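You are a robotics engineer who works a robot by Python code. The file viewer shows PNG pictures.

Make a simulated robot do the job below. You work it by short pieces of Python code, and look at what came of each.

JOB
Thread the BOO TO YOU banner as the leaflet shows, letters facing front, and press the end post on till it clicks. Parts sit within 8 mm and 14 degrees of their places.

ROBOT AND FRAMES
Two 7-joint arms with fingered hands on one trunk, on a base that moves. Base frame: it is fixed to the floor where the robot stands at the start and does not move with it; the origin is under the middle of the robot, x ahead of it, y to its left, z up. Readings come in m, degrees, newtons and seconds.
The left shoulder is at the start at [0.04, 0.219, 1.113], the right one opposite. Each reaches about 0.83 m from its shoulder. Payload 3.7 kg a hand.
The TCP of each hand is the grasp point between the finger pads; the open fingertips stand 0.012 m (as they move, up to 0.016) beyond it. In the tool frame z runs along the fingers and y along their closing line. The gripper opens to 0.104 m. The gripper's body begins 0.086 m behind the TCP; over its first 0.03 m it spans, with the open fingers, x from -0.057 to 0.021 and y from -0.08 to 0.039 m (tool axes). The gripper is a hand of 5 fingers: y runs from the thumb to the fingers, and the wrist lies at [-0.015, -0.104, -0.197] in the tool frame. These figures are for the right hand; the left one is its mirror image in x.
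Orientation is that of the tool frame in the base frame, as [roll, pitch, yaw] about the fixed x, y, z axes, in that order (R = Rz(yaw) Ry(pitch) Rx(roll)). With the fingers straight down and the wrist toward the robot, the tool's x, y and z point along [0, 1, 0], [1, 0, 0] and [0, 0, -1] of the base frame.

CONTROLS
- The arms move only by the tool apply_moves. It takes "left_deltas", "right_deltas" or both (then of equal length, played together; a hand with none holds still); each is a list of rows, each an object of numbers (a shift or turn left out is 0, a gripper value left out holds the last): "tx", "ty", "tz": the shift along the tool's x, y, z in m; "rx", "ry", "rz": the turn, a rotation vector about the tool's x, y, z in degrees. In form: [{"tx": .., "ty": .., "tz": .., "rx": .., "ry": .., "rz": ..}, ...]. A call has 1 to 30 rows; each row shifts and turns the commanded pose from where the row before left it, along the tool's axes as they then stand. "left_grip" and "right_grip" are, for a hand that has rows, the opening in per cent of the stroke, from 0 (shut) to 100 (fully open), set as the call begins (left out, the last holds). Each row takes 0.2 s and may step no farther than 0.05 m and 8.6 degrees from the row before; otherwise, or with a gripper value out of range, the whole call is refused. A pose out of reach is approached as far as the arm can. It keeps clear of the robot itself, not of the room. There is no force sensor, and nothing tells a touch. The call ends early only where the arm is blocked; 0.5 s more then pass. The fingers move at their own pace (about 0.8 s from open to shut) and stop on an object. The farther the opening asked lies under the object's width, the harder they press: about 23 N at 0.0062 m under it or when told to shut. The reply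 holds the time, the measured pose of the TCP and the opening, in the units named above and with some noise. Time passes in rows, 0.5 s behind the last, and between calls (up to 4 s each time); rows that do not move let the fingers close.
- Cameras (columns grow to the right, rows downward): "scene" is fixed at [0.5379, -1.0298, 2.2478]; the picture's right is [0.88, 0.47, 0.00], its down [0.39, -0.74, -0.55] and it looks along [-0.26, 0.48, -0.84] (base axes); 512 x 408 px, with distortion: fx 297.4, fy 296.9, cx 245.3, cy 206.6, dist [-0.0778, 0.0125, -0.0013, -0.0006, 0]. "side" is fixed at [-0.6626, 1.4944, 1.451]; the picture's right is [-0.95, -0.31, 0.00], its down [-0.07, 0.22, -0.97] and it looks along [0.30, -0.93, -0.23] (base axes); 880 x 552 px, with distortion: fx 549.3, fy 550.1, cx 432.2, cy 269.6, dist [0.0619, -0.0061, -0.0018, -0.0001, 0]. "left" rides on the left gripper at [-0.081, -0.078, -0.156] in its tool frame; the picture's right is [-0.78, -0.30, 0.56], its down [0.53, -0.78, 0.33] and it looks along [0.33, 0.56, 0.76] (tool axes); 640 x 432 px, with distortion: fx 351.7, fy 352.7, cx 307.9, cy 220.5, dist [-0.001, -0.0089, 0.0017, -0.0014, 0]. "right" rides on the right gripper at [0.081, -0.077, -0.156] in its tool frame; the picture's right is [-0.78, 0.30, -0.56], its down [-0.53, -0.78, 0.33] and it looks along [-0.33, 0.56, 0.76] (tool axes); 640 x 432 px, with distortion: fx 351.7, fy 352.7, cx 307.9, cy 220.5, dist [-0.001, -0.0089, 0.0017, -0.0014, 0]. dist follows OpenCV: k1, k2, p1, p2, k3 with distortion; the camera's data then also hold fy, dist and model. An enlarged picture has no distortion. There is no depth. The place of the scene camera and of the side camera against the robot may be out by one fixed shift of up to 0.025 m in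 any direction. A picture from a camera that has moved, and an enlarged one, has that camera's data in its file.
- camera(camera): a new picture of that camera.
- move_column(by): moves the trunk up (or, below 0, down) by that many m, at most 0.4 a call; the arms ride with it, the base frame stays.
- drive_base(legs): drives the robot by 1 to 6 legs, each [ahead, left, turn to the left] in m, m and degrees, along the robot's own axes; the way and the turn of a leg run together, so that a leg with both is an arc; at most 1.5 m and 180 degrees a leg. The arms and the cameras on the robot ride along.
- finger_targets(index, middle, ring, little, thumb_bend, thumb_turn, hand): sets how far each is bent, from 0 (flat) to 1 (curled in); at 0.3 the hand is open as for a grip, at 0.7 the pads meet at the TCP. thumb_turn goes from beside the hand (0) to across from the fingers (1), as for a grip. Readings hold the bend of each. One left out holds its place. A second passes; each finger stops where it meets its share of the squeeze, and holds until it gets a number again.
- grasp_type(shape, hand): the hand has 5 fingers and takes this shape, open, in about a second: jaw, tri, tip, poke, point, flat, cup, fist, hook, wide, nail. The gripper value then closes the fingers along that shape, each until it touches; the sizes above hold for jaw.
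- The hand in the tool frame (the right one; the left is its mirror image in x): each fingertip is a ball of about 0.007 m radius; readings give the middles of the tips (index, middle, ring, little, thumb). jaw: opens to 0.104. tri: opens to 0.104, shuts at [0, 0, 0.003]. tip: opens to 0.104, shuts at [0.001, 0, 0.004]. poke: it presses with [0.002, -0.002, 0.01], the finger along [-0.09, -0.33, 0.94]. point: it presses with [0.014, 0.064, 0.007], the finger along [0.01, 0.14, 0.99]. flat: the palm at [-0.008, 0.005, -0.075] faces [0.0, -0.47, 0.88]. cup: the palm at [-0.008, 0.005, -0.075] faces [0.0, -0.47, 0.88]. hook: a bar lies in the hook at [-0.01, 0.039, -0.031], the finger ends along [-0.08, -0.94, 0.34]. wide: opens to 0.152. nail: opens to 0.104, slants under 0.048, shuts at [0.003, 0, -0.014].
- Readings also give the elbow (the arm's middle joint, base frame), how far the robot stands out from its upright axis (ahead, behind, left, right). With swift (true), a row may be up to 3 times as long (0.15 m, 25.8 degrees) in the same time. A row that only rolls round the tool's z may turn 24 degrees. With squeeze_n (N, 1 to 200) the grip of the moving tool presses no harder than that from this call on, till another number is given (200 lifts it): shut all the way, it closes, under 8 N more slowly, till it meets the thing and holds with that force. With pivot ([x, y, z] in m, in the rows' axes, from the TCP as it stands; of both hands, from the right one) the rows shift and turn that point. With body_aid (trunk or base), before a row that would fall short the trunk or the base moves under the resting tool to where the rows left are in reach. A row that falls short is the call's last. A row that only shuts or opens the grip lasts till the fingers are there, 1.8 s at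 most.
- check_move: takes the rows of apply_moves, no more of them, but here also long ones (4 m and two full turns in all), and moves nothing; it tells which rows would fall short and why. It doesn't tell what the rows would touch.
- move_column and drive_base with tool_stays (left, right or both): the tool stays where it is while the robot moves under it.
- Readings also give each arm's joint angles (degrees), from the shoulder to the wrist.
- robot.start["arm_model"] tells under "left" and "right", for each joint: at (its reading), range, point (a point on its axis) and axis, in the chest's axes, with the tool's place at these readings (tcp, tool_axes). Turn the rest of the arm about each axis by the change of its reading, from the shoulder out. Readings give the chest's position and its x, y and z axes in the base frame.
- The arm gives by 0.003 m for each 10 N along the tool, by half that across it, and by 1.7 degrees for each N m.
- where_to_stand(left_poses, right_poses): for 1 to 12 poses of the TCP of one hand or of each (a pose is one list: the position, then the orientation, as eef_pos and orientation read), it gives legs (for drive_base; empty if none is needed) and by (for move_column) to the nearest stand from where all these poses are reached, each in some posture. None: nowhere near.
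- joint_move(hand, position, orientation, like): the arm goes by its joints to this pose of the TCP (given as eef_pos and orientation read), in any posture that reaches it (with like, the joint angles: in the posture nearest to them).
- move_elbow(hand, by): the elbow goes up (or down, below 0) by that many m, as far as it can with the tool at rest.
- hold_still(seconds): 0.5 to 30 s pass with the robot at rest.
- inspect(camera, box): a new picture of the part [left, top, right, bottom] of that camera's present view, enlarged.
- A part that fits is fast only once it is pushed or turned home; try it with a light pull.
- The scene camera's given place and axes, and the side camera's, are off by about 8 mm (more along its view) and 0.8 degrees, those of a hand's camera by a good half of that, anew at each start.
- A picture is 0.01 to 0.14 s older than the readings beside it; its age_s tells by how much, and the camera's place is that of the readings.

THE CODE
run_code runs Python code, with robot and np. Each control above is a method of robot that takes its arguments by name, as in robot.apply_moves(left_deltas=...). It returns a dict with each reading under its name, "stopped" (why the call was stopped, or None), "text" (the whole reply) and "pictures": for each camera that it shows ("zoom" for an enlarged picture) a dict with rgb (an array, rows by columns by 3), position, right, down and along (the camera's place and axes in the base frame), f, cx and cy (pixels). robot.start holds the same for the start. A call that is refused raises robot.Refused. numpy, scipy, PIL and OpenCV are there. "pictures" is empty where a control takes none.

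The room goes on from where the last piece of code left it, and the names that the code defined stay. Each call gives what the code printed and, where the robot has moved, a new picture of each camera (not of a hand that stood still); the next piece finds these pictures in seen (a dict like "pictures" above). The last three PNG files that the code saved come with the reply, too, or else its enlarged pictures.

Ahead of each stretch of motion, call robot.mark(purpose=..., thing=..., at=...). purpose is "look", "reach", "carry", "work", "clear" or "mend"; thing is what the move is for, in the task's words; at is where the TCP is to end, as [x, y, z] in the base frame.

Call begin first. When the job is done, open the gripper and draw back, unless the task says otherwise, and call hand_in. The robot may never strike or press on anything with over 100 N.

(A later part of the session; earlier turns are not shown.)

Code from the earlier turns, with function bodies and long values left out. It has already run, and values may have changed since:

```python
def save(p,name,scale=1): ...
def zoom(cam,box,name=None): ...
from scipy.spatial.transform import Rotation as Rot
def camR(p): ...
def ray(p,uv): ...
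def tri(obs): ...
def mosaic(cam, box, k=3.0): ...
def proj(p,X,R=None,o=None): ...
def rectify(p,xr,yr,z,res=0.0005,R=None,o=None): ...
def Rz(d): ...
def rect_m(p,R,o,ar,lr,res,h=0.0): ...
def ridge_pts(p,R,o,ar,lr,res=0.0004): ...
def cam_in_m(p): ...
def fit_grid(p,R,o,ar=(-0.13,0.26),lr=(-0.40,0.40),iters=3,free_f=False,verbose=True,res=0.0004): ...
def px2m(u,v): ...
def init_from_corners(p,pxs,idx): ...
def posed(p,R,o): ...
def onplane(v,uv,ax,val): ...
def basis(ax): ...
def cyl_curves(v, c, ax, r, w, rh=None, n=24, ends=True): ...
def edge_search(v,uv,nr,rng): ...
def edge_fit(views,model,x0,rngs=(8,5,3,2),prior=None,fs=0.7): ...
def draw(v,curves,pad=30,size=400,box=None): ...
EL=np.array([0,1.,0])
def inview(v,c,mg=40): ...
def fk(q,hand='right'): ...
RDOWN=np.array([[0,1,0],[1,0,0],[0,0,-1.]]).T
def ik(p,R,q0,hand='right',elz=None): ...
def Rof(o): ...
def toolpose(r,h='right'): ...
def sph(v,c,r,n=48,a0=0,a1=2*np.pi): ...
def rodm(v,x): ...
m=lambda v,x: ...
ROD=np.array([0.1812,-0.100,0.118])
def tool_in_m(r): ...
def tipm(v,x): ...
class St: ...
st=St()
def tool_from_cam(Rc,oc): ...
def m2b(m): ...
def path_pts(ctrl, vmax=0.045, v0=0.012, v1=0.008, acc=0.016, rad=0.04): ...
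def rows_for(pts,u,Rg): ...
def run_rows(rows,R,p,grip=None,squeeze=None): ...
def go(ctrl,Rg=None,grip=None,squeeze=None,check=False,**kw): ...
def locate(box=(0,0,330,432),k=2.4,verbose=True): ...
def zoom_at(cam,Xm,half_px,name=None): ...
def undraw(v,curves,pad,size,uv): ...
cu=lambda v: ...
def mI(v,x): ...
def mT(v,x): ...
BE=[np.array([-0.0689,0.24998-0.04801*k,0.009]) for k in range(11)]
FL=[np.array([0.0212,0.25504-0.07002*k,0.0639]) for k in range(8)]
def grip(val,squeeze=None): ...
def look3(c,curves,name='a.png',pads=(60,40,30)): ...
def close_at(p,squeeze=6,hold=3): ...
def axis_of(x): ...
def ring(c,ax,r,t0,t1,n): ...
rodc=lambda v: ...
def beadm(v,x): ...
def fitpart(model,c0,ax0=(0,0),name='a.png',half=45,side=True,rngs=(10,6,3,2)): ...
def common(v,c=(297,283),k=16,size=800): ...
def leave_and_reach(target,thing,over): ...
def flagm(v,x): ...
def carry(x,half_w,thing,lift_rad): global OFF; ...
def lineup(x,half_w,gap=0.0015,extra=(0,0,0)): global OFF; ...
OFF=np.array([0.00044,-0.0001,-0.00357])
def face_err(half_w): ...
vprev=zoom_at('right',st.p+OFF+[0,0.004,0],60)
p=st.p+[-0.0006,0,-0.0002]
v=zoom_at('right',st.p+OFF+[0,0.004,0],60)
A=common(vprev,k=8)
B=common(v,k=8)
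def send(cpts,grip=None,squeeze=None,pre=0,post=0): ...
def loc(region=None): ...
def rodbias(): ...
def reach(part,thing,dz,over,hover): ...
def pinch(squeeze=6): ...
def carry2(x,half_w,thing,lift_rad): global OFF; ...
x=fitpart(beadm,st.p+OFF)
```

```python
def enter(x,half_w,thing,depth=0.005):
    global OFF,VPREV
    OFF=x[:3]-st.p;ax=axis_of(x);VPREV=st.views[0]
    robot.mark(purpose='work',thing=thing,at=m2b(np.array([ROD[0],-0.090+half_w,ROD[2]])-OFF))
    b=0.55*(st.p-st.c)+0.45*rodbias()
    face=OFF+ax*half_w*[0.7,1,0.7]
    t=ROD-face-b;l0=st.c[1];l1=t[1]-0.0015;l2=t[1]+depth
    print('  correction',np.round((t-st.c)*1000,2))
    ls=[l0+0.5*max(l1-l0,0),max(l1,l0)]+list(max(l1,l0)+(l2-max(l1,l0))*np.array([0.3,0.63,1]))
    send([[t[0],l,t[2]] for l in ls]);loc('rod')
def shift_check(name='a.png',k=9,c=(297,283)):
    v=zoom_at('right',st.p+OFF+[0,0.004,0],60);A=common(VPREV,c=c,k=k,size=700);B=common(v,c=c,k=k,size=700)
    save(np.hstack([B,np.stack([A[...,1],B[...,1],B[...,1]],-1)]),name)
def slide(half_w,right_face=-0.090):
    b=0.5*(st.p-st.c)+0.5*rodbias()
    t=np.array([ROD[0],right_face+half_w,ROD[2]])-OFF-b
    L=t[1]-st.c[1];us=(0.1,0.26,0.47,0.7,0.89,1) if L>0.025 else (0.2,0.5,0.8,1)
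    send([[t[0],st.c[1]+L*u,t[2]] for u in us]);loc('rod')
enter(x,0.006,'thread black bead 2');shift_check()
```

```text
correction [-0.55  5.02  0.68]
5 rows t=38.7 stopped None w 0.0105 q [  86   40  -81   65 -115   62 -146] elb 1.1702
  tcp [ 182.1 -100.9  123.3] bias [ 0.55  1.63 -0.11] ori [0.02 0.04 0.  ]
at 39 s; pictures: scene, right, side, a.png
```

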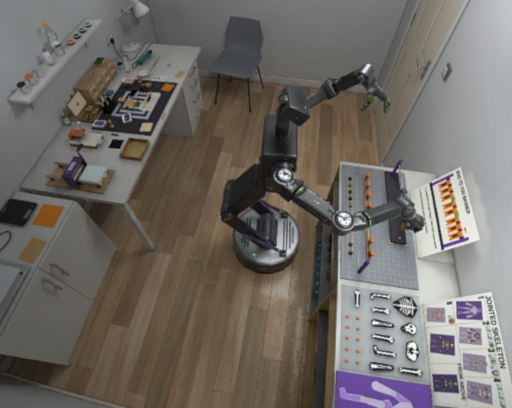

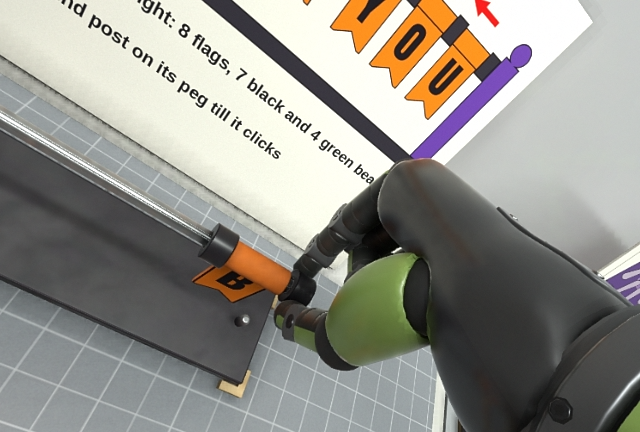

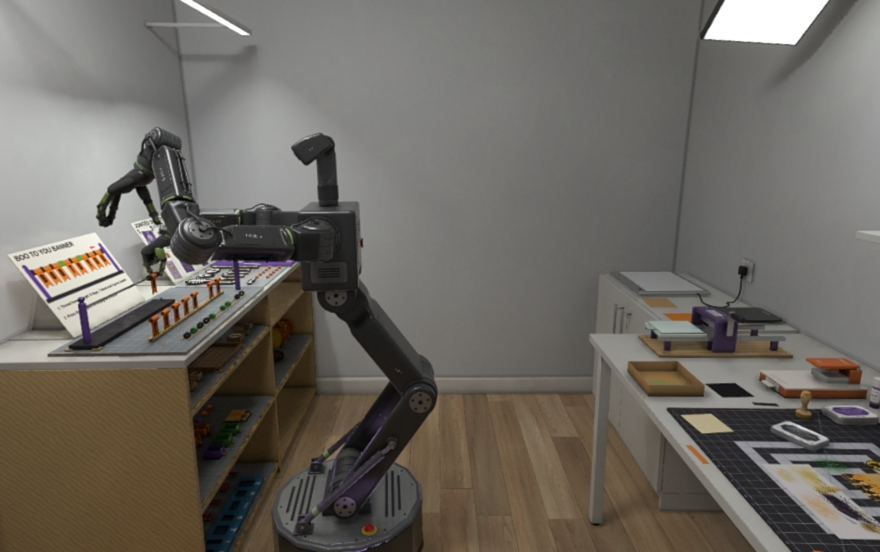

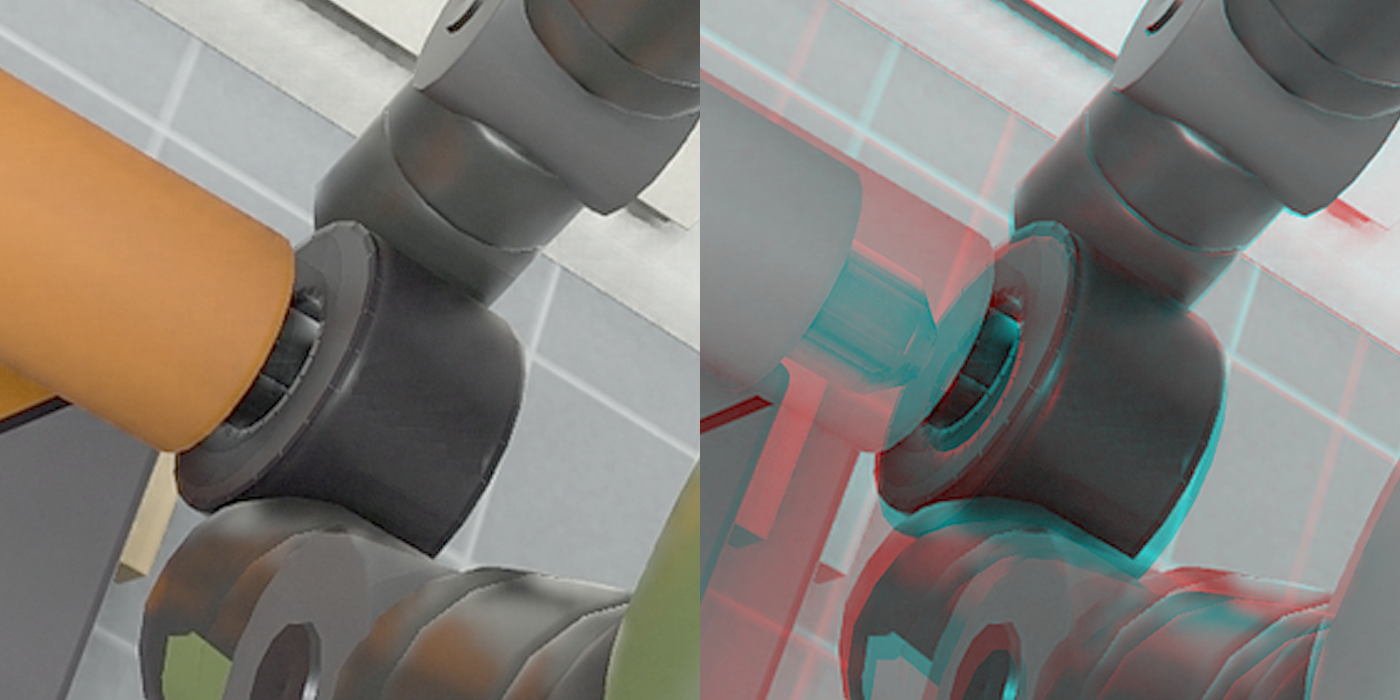

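```python
slide(0.006);shift_check('b.png')
```

```text
4 rows t=40.0 stopped None w 0.0106 q [  86   38  -82   65 -116   63 -145] elb 1.1719
  tcp [182.9 -85.  123.8] bias [1.03 0.71 0.45] ori [0.04 0.04 0.  ]
at 40 s; pictures: scene, right, side, b.png
```

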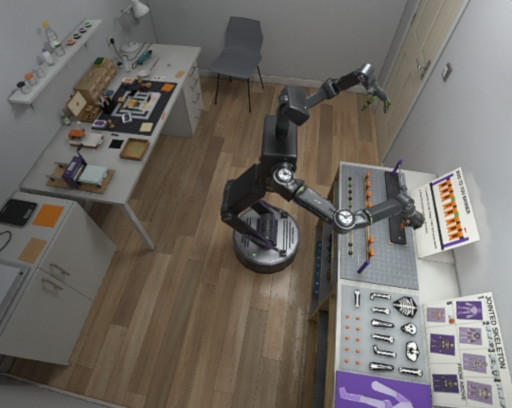

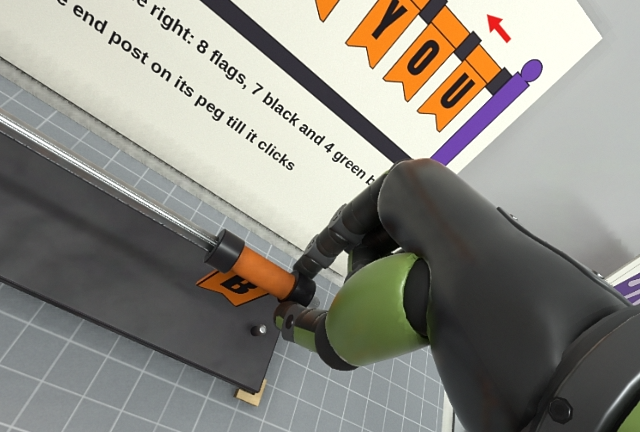

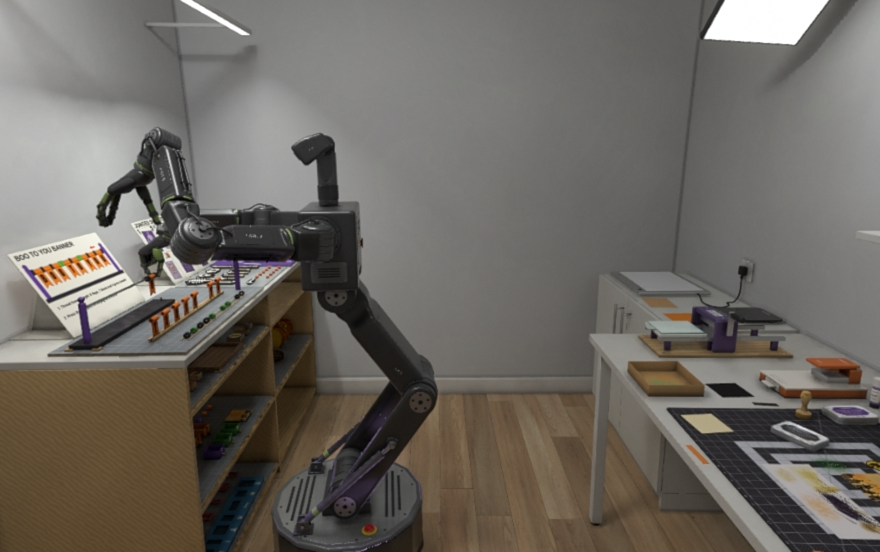

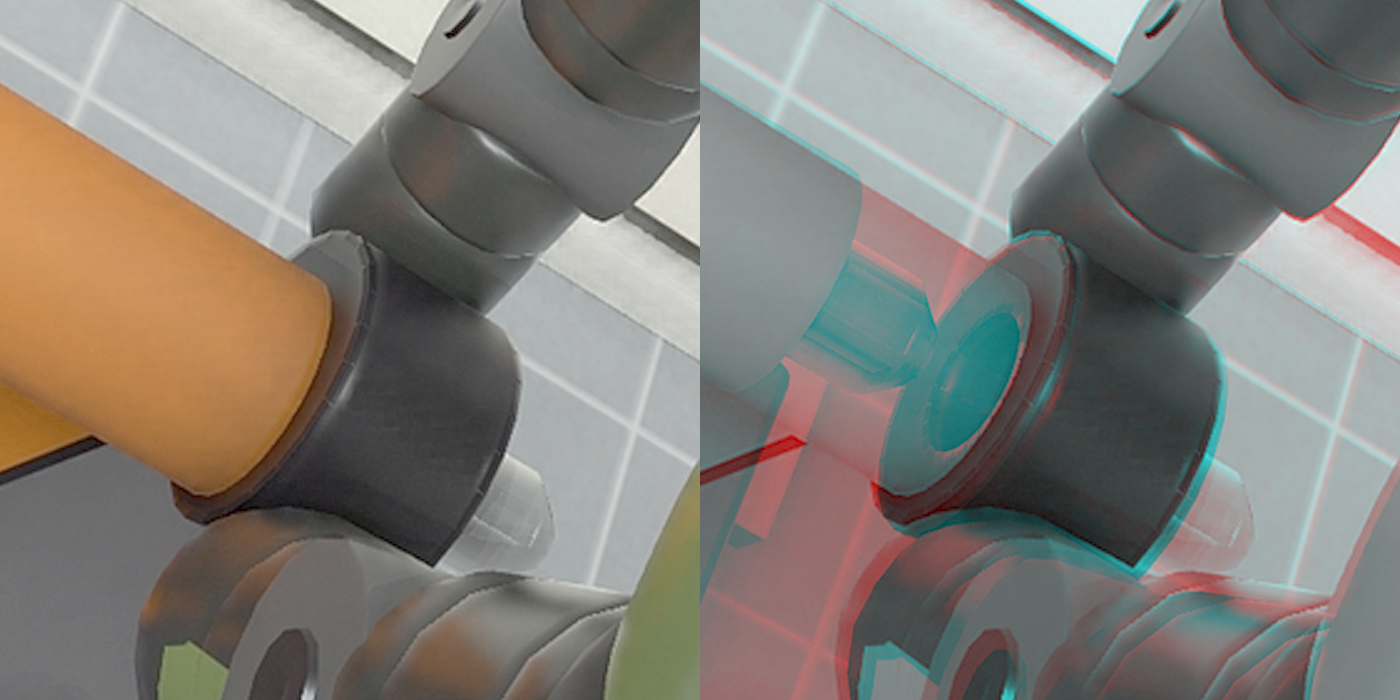

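```python
def fetch_flag(k,name,squeeze=5):
    reach(FL[k],name,0.0040,0.135,0.0005)
    pinch(squeeze);x=fitpart(flagm,FL[k].copy(),half=60,name='b.png',side=False)
    assert 0.006<st.r['right_width']<0.018 and np.linalg.norm(x[:3]-FL[k])<0.004
    x[:3]=0.5*x[:3]+0.5*np.array([st.p[0]+0.0003,FL[k][1],FL[k][2]+0.0003])
    carry2(x,0.017,name+' to the rod',0.028);return fitpart(flagm,st.p+OFF,half=60)
x=fetch_flag(3,'first O flag')
```

```text
12 rows t=44.1 stopped None w 0.032 q [  83   40  -90  108 -133   78 -102] elb 1.1501
  tcp [21.2 45.7 69.1] bias [0.42 1.98 0.7 ] ori [ 0.03 -0.    0.  ]
4 rows t=45.4 stopped None w 0.0088 q [  83   40  -90  108 -133   78 -102] elb 1.1501
  tcp [21.1 44.9 67.6] bias [0.56 1.68 0.21] ori [ 0.04 -0.   -0.  ]
part [19.04 45.79 65.64] res 0.15 in hand [-2.01  0.92 -1.96] tilt [-0.63 -0.59] off rod a,h [-162.16  -52.36]
12 rows t=48.2 stopped None w 0.0086 q [  87   42  -83   64 -112   61 -149] elb 1.171
  tcp [ 182.6 -123.   121.7] bias [1.28 1.46 0.9 ] ori [0.1  0.04 0.01]
part [ 181.53 -122.59  118.7 ] res 0.27 in hand [-1.03  0.45 -2.97] tilt [ 0.11 -0.69] off rod a,h [0.33 0.7 ]
at 48 s; pictures: scene, right, side, b.png, a.png
```

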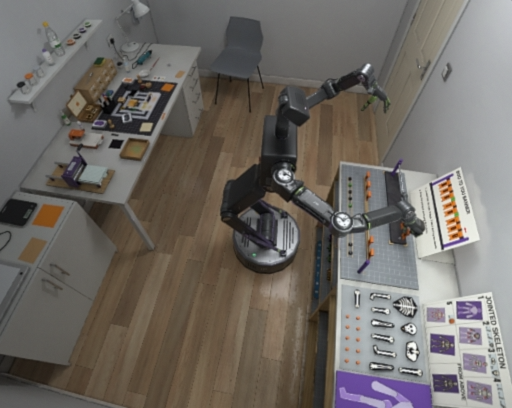

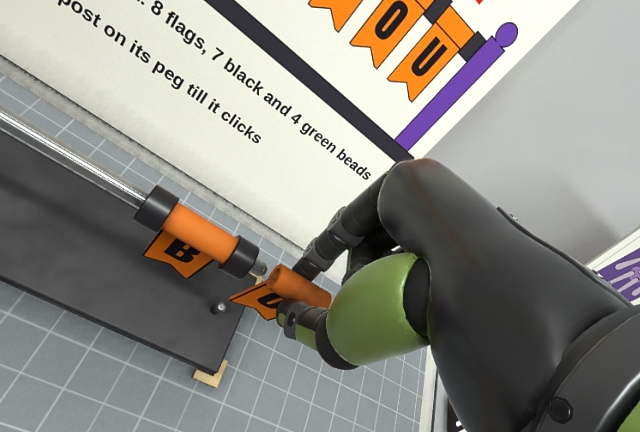

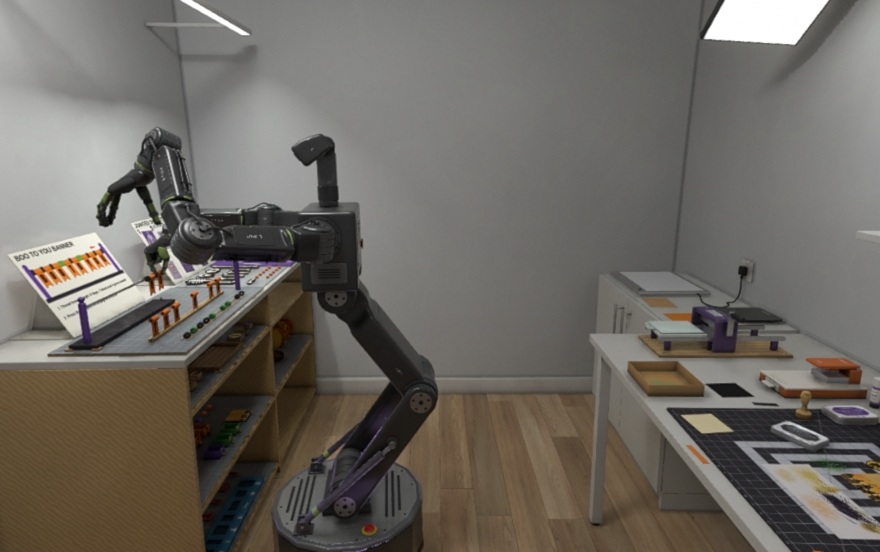

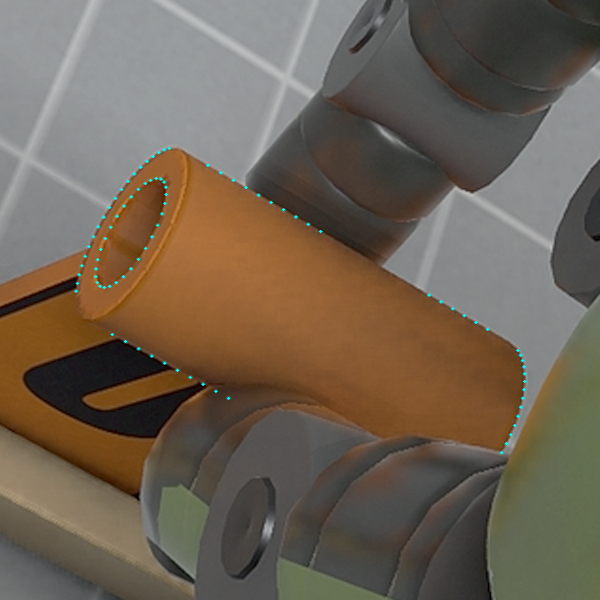

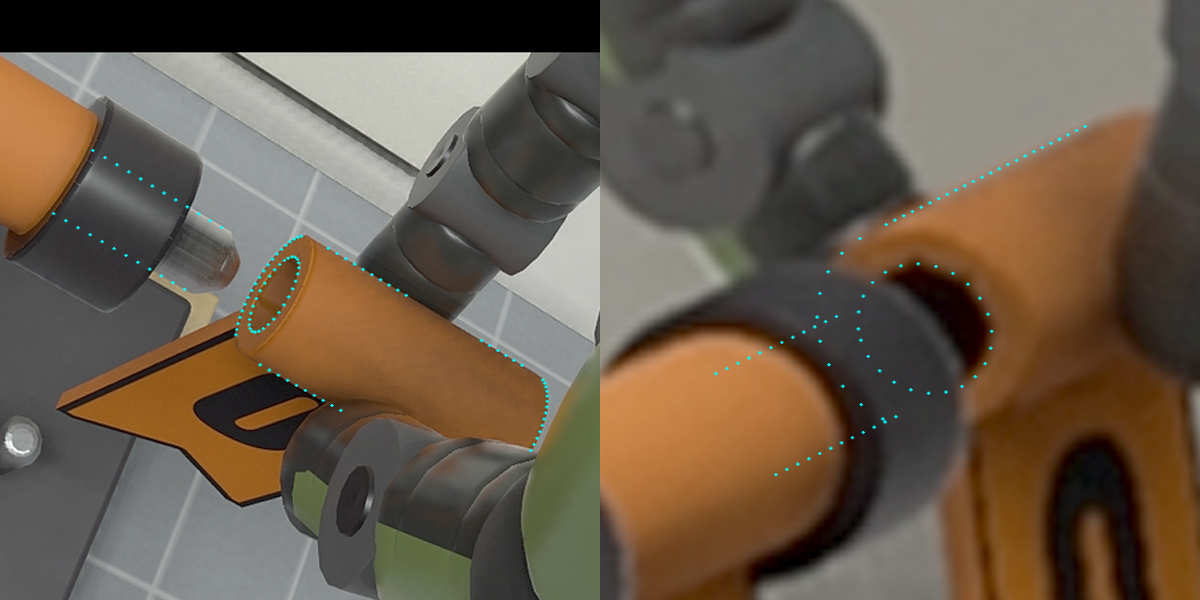

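```python
def flagm(v,x):
    c=x[:3];ax=axis_of(x);f=c+ax*0.017;b=c-ax*0.0168
    s=cyl_curves(v,c,ax,0.0075,0.034,ends=False,n=48)
    if v['cam']=='right':
        return [ring(f,ax,0.0047,0,350,30),ring(f,ax,0.00748,-120,10,20),ring(b,ax,0.00748,40,120,14),s[0][17:],s[1][14:],s[1][:6]]
    s=cyl_curves(v,c,ax,0.0073,0.034,ends=False,n=48)
    return [ring(f,ax,0.0045,90,190,16),s[1],ring(b,ax,0.0073,70,115,8)]
x=fitpart(flagm,x[:3],half=60,name='b.png')
enter(x,0.017,'thread first O flag',0.006);shift_check()
```

```text
part [ 181.47 -122.58  118.74] res 0.18 in hand [-1.08  0.47 -2.92] tilt [ 0.2  -0.64] off rod a,h [0.27 0.74]
  correction [-0.13  5.75 -0.25]
5 rows t=49.5 stopped None w 0.0086 q [  87   41  -83   65 -113   61 -147] elb 1.1728
  tcp [ 181.4 -112.4  120.2] bias [ 0.28  0.36 -0.27] ori [ 0.06  0.02 -0.03]
at 50 s; pictures: scene, right, side, b.png, a.png
```

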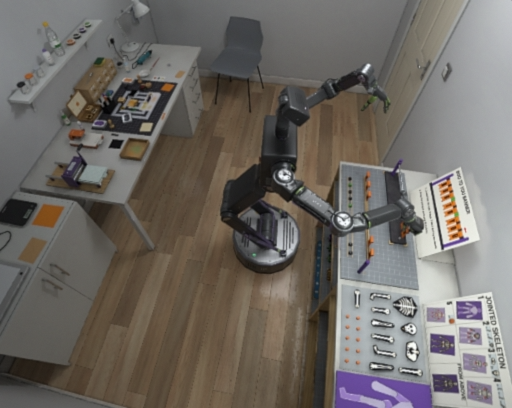

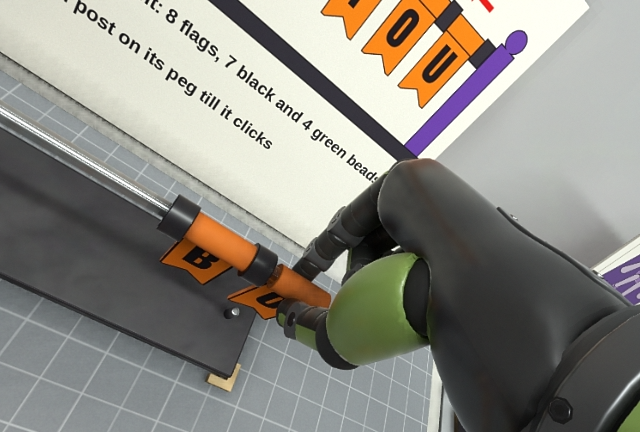

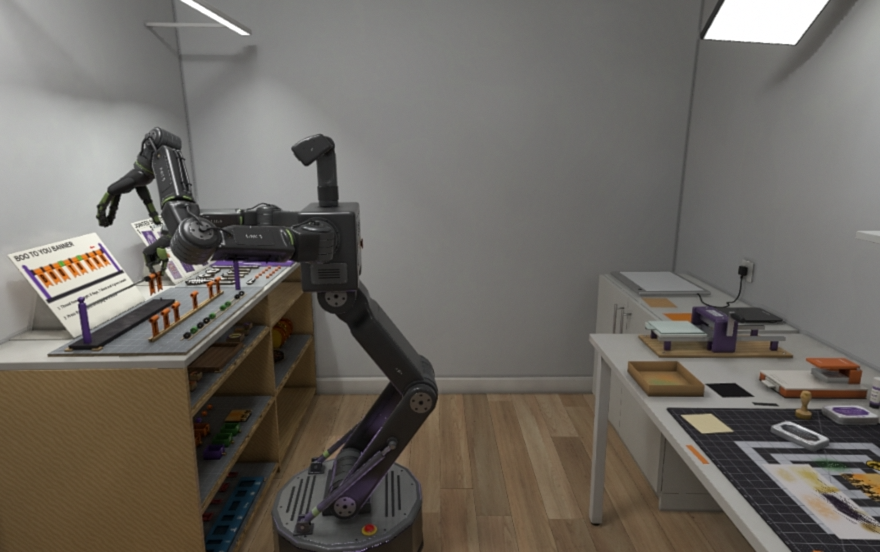

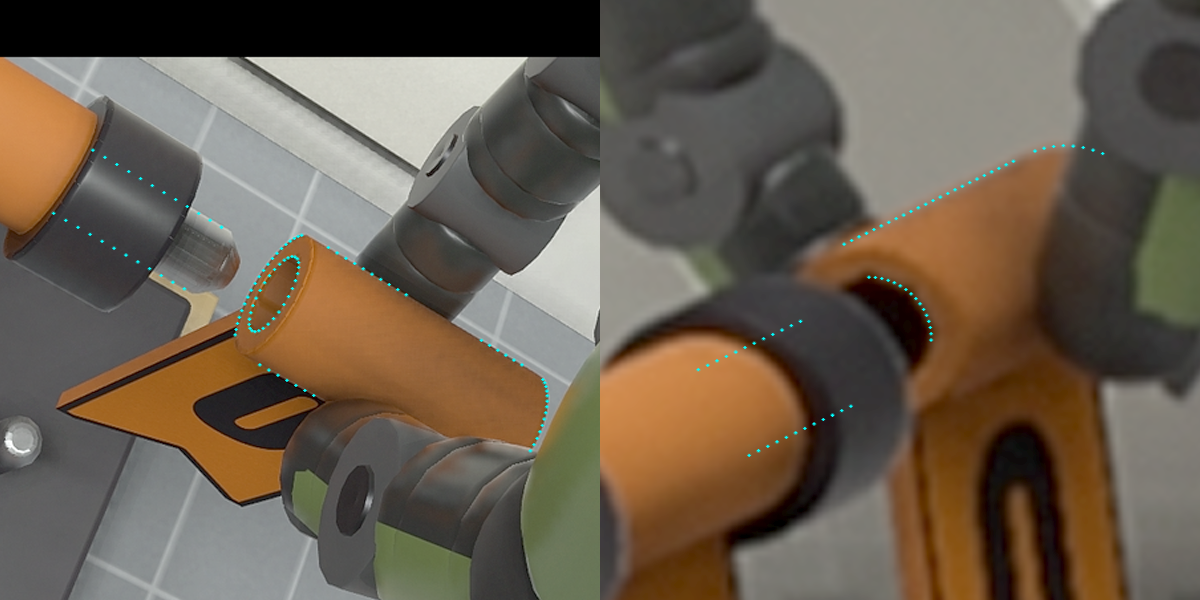

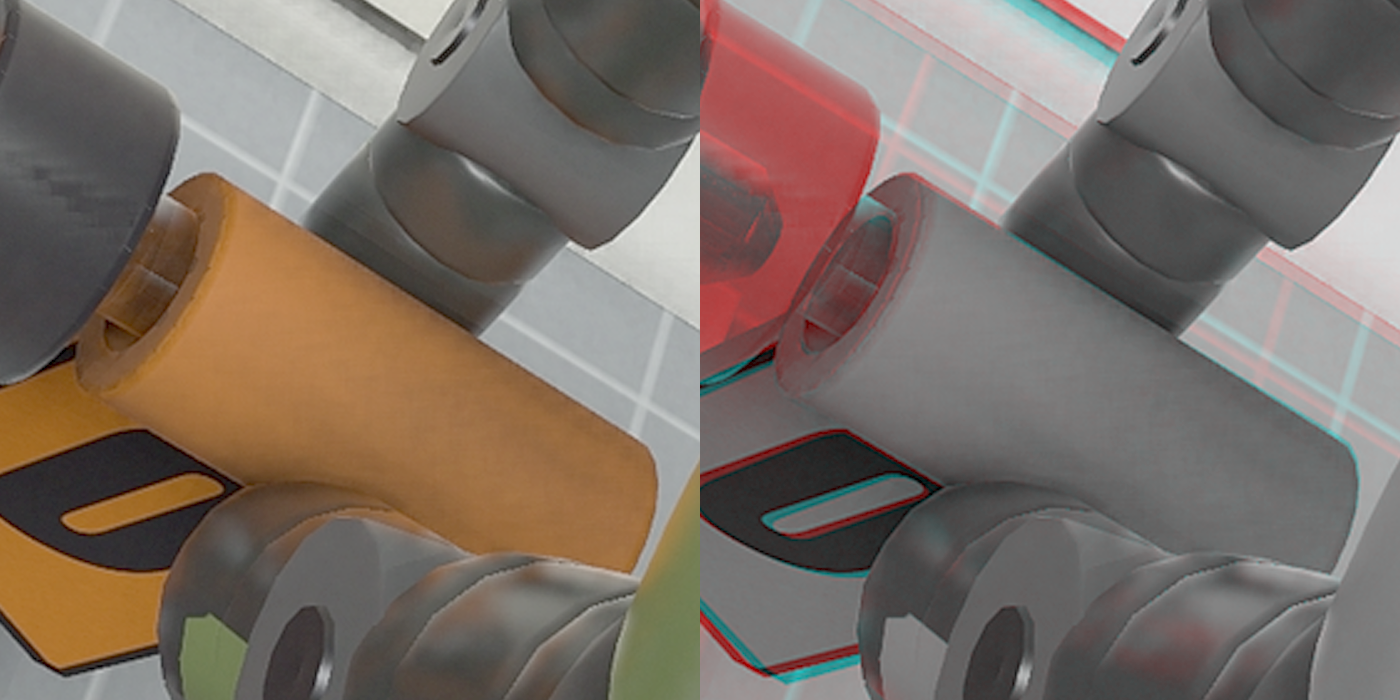

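```python
slide(0.017);shift_check('c.png')
def fetch_bead(k,name,squeeze=3.5):
    reach(BE[k],name,0.0055,0.135,0.0015)
    pinch(squeeze);x=fitpart(beadm,BE[k]+[0,0,0.0005],name='b.png',side=False)
    assert 0.009<st.r['right_width']<0.021 and np.linalg.norm(x[:3]-BE[k])<0.005
    x[:3]=0.5*x[:3]+0.5*(BE[k]+[0,0,0.0007])
    carry2(x,0.006,name+' to the rod',0.05);return fitpart(beadm,st.p+OFF)
```

```text
6 rows t=51.0 stopped None w 0.0087 q [  88   37  -84   65 -115   62 -143] elb 1.1714
  tcp [183.2 -72.8 121.1] bias [1.42 1.3  0.05] ori [-0.01  0.03  0.02]
at 51 s; pictures: scene, right, side, c.png
```

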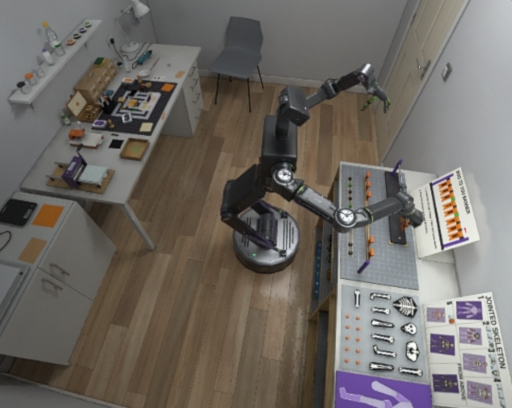

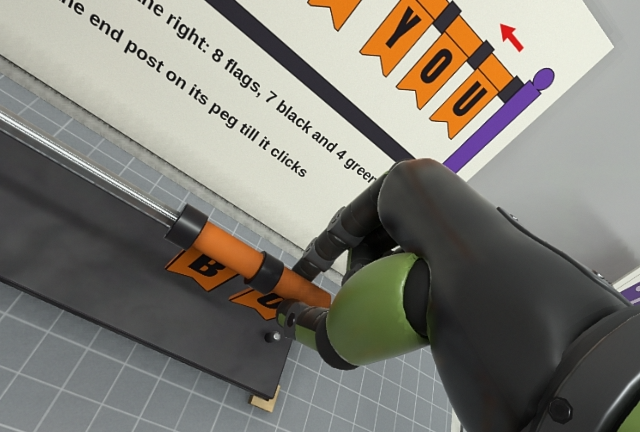

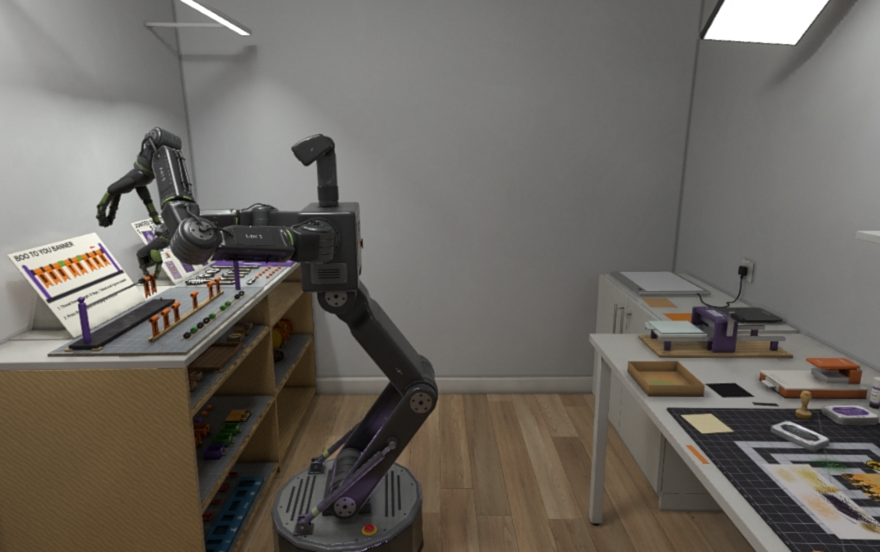

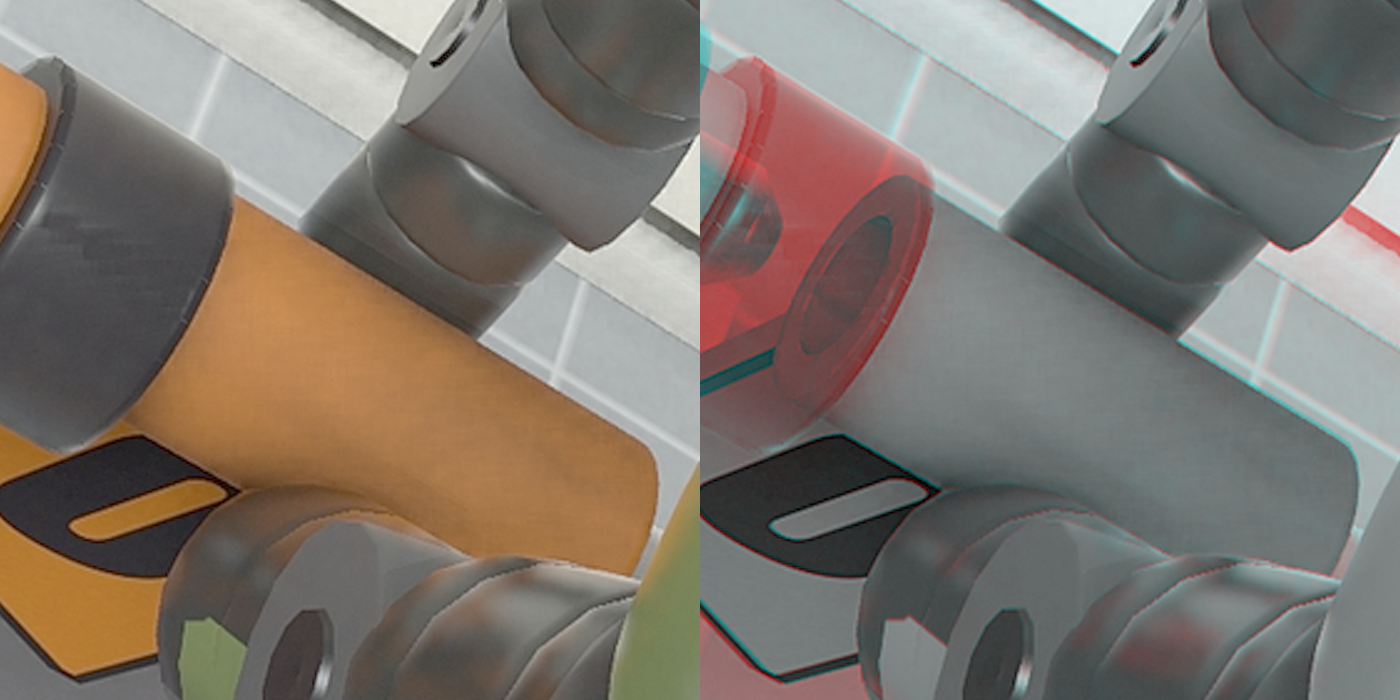

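```python
def plate(c,ang,front=0.0015,w=0.015,Lg=0.064,notch=0.053):
    d=np.array([np.sin(np.radians(ang)),0,-np.cos(np.radians(ang))]);n=np.array([-np.cos(np.radians(ang)),0,-np.sin(np.radians(ang))])
    q=[c+n*front+EL*s*w+d*t for s,t in((1,0.012),(1,Lg),(0,notch),(-1,Lg),(-1,0.012))]
    return [np.linspace(q[i],q[i+1],14) for i in range(4)]
cB=np.array([ROD[0],-0.0725+0.046,ROD[2]-0.0007]);cO=st.p+OFF
vr=zoom_at('right',cB+[0,-0.01,-0.03],70);vd=zoom_at('side',cB+[0,-0.01,-0.03],40)
save(np.hstack([draw(v,plate(cB,0)+plate(cO,0),pad=30,size=700) for v in(vr,vd)]),'a.png')
```

```text
at 51 s; pictures: a.png
```

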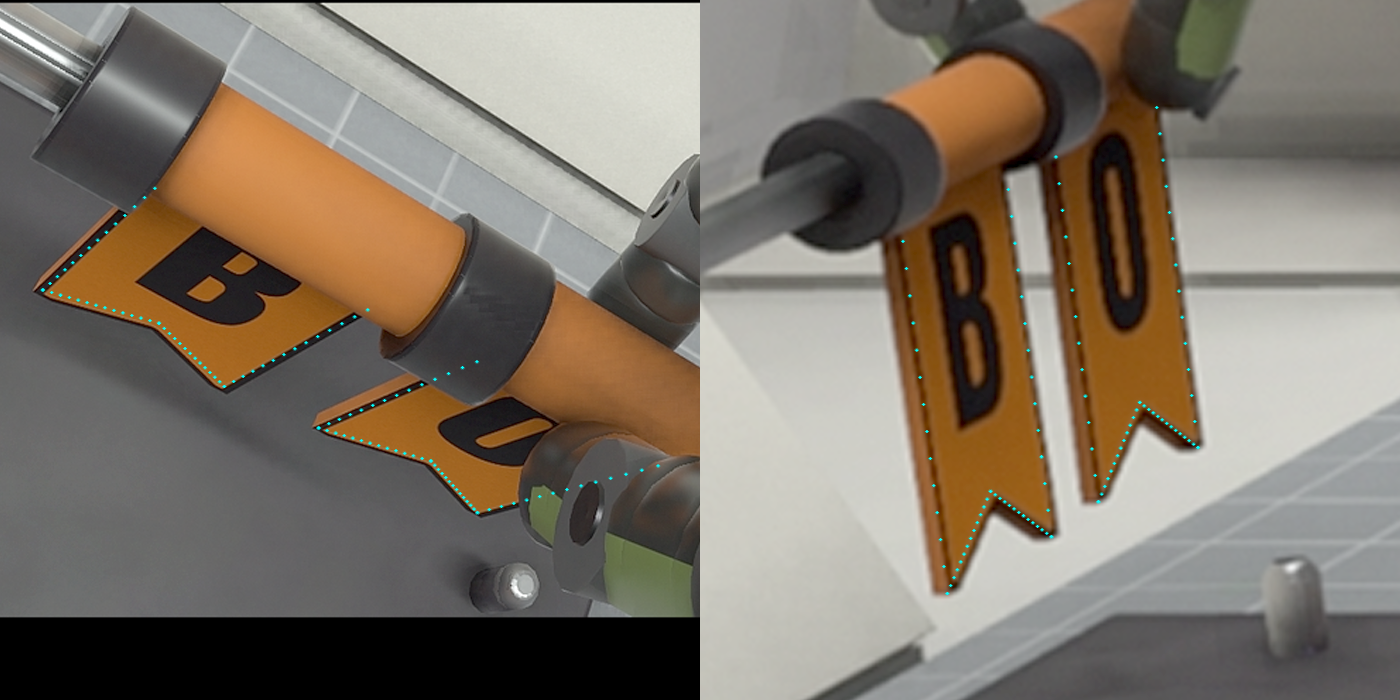

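```python
x=fetch_bead(9,'black bead 3')
```

```text
15 rows t=55.4 stopped None w 0.0337 q [  70   84  -90  123 -136   52 -119] elb 1.1648
  tcp [ -68.7 -183.1   16. ] bias [0.88 0.54 0.19] ori [ 0.13  0.02 -0.02]
4 rows t=56.6 stopped None w 0.0173 q [  70   84  -90  123 -137   52 -118] elb 1.1662
  tcp [ -69.6 -182.    14.5] bias [0.44 0.95 0.27] ori [ 0.1   0.01 -0.01]
part [ -70.83 -180.54   13.08] res 0.68 in hand [-1.25  1.47 -1.45] tilt [-0.05  0.07] off rod a,h [-252.03 -104.92]
13 rows t=59.7 stopped None w 0.0133 q [  88   41  -85   64 -112   60 -147] elb 1.1764
  tcp [ 181.6 -112.8  120.5] bias [ 0.94  0.86 -0.62] ori [ 0.07  0.02 -0.02]
part [ 181.94 -113.32  114.94] res 0.46 in hand [ 0.39 -0.47 -5.53] tilt [0.07 2.49] off rod a,h [ 0.74 -3.06]
at 60 s; pictures: scene, right, side, b.png, a.png
```

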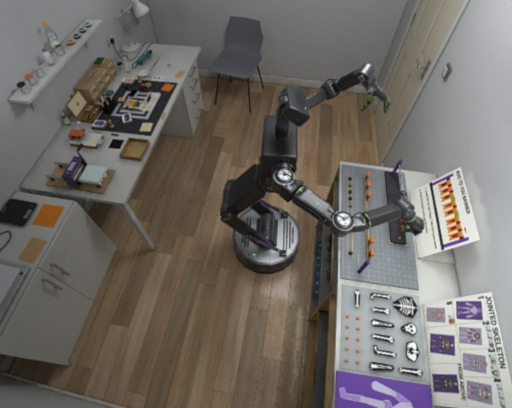

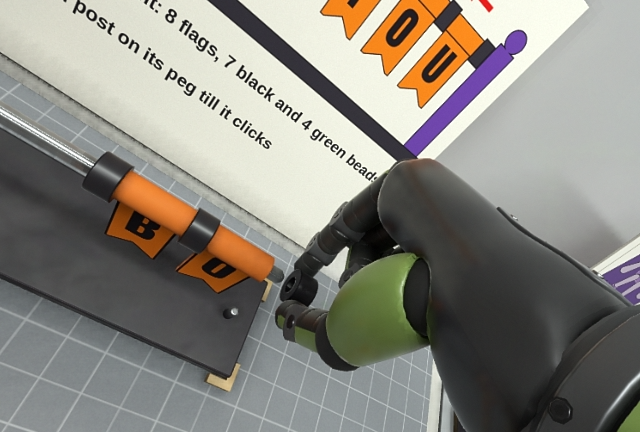

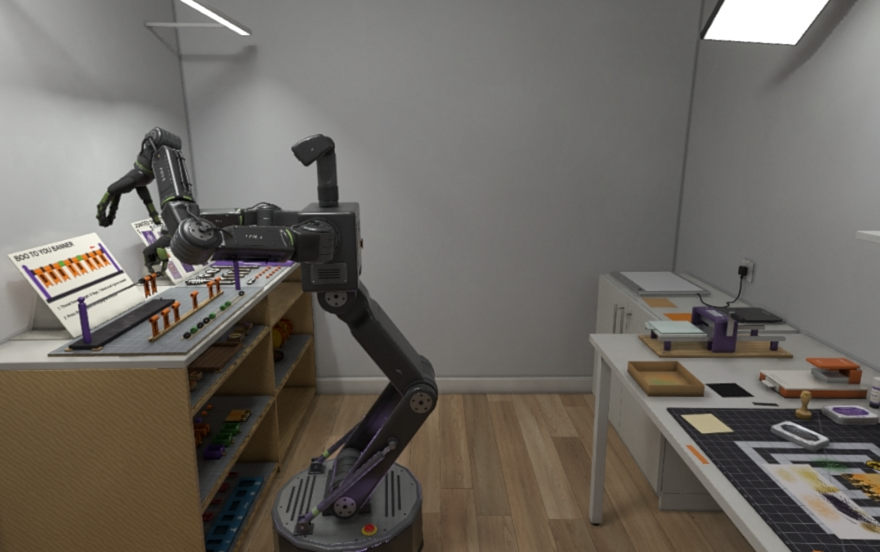

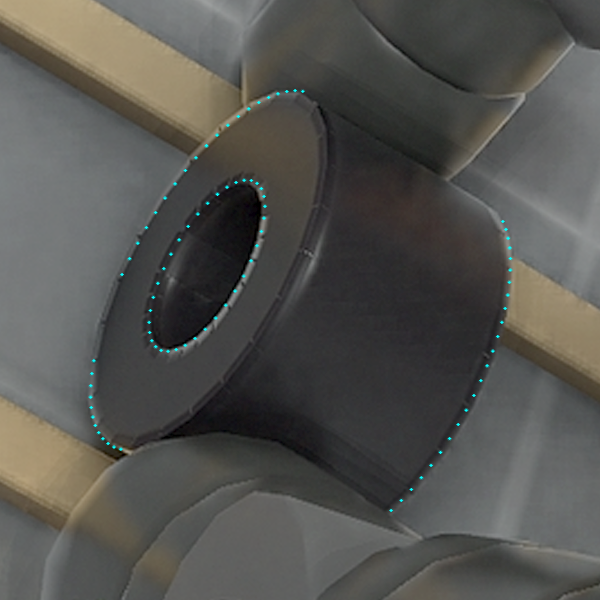

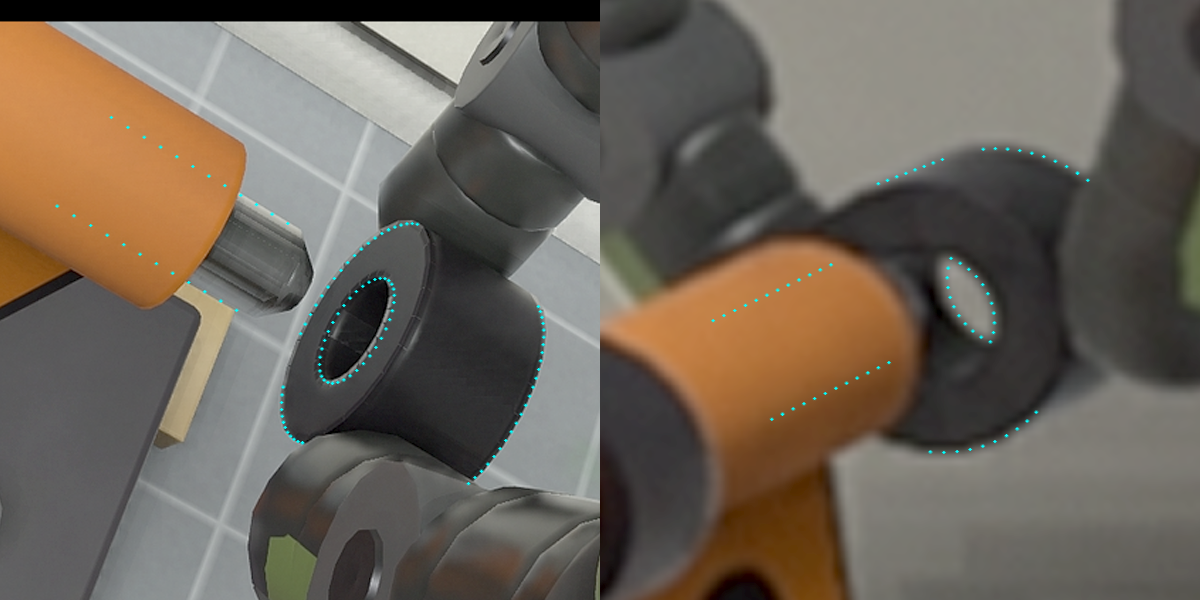

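```python
def torus(v,c,ax,R,rho,sg,t0,t1,n,inner=False):
    # contour of a rounded rim: ring of radius R about c, tube radius rho; sg: which face (+1 left)
    q=ring(c,ax,R,t0,t1,n);rad=(q-c)/R;d=q-v['position'];d/=np.linalg.norm(d,axis=1,keepdims=True)
    nn=rad*(d@ax)[:,None]-ax*(rad*d).sum(1)[:,None];nn/=np.linalg.norm(nn,axis=1,keepdims=True)
    s=np.sign((nn*(rad*(-1 if inner else 1)+ax*sg)).sum(1));return q+nn*s[:,None]*rho
RHO=0.0007
def beadm(v,x):
    c=x[:3];ax=axis_of(x);f=c+ax*(0.006-RHO);b=c-ax*(0.006-RHO);R=0.00997-RHO
    if v['cam']=='right':
        return [torus(v,f,ax,R,RHO,1,-75,20,22),torus(v,f,ax,R,RHO,1,215,255,12),torus(v,b,ax,R,RHO,-1,45,150,24),torus(v,c+ax*0.0056,ax,0.005,0.0004,1,50,185,20,True)]
    R-=0.0002
    return [ring(c+ax*0.0057,ax,0.0049,115,195,10),ring(c-ax*0.0057,ax,0.0049,-65,15,10),torus(v,b,ax,R,RHO,-1,85,130,10),torus(v,f,ax,R,RHO,1,225,275,10),cyl_curves(v,c,ax,R+RHO,0.011,ends=False,n=16)[1]]
x1=fitpart(beadm,x[:3],side=False,name='b.png')
x=fitpart(beadm,x[:3])
```

```text
part [ 180.03 -111.13  119.11] res 0.36 in hand [-1.52  1.71 -1.36] tilt [ 0.87 -0.96] off rod a,h [-1.17  1.11]
part [ 181.98 -113.01  115.11] res 0.22 in hand [ 0.43 -0.16 -5.36] tilt [ 0.87 -0.22] off rod a,h [ 0.78 -2.89]
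at 60 s; pictures: b.png, a.png
```

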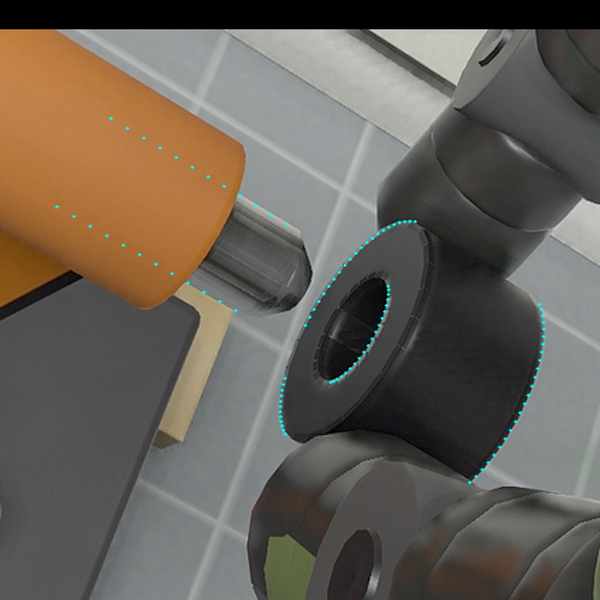

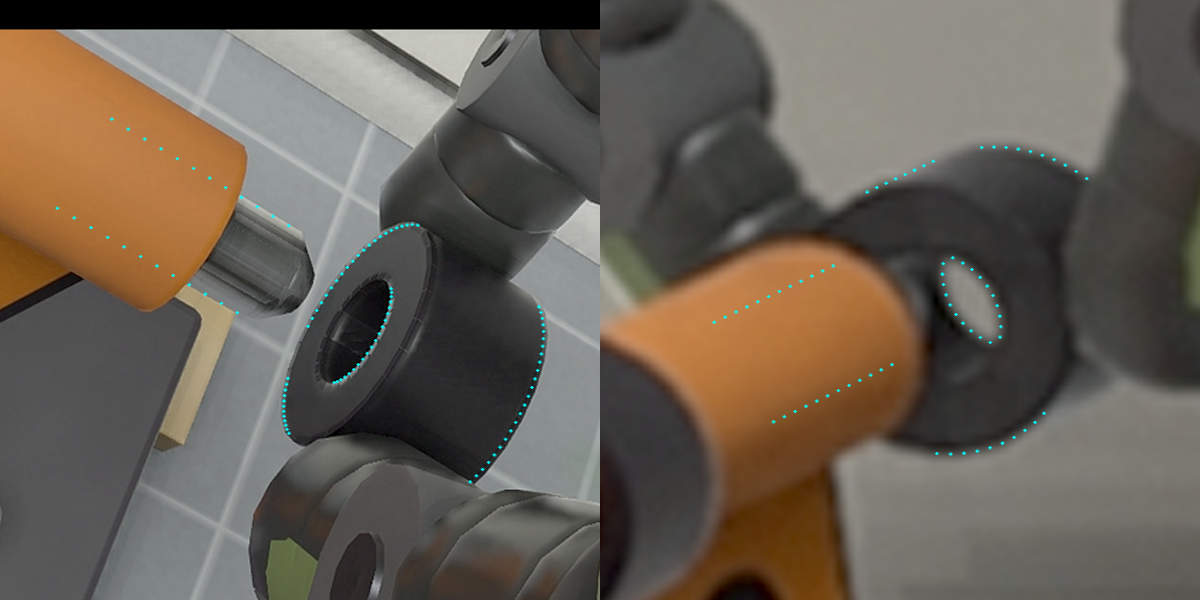

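```python
RHO=0.0004
def pickfit(model,c0,half):
    vr=zoom_at('right',c0+[0,0.004,0],half)
    x,e=edge_fit([vr],model,np.r_[c0,0,0],rngs=(14,8,4,2),prior=lambda x:np.r_[(x[:3]-c0)/[0.002,0.0005,0.00003],x[3:]/0.003])
    print('  picked',np.round((x[:3]-c0)*1000,2),'res %.2f'%e,'in hand',np.round((x[:3]-st.p)*1000,2),'tilt',np.round(np.degrees(x[3:]*10),1))
    st.pickview=draw(vr,model(vr,x),pad=60,size=600);return x
def fetch_bead(k,name,squeeze=3.5):
    reach(BE[k],name,0.0055,0.135,0.0015)
    pinch(squeeze);x=pickfit(beadm,BE[k]+[0,0,0.0004],45)
    assert 0.009<st.r['right_width']<0.021 and np.linalg.norm(x[:3]-BE[k])<0.004
    carry2(x,0.006,name+' to the rod',0.05);return fitpart(beadm,st.p+OFF)
def fetch_flag(k,name,squeeze=5):
    reach(FL[k],name,0.0040,0.135,0.0005)
    pinch(squeeze);x=pickfit(flagm,FL[k]+[0,0,0.0003],60)
    assert 0.006<st.r['right_width']<0.018 and np.linalg.norm(x[:3]-FL[k])<0.004
    carry2(x,0.017,name+' to the rod',0.028);return fitpart(flagm,st.p+OFF,half=60)
enter(x,0.006,'thread black bead 3');shift_check()
```

```text
correction [-0.82  6.95  2.64]
5 rows t=60.9 stopped None w 0.0139 q [  88   41  -85   65 -113   61 -145] elb 1.1748
  tcp [ 180.4 -101.4  123. ] bias [ 0.6   0.4  -0.73] ori [ 0.05  0.01 -0.02]
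at 61 s; pictures: scene, right, side, a.png
```

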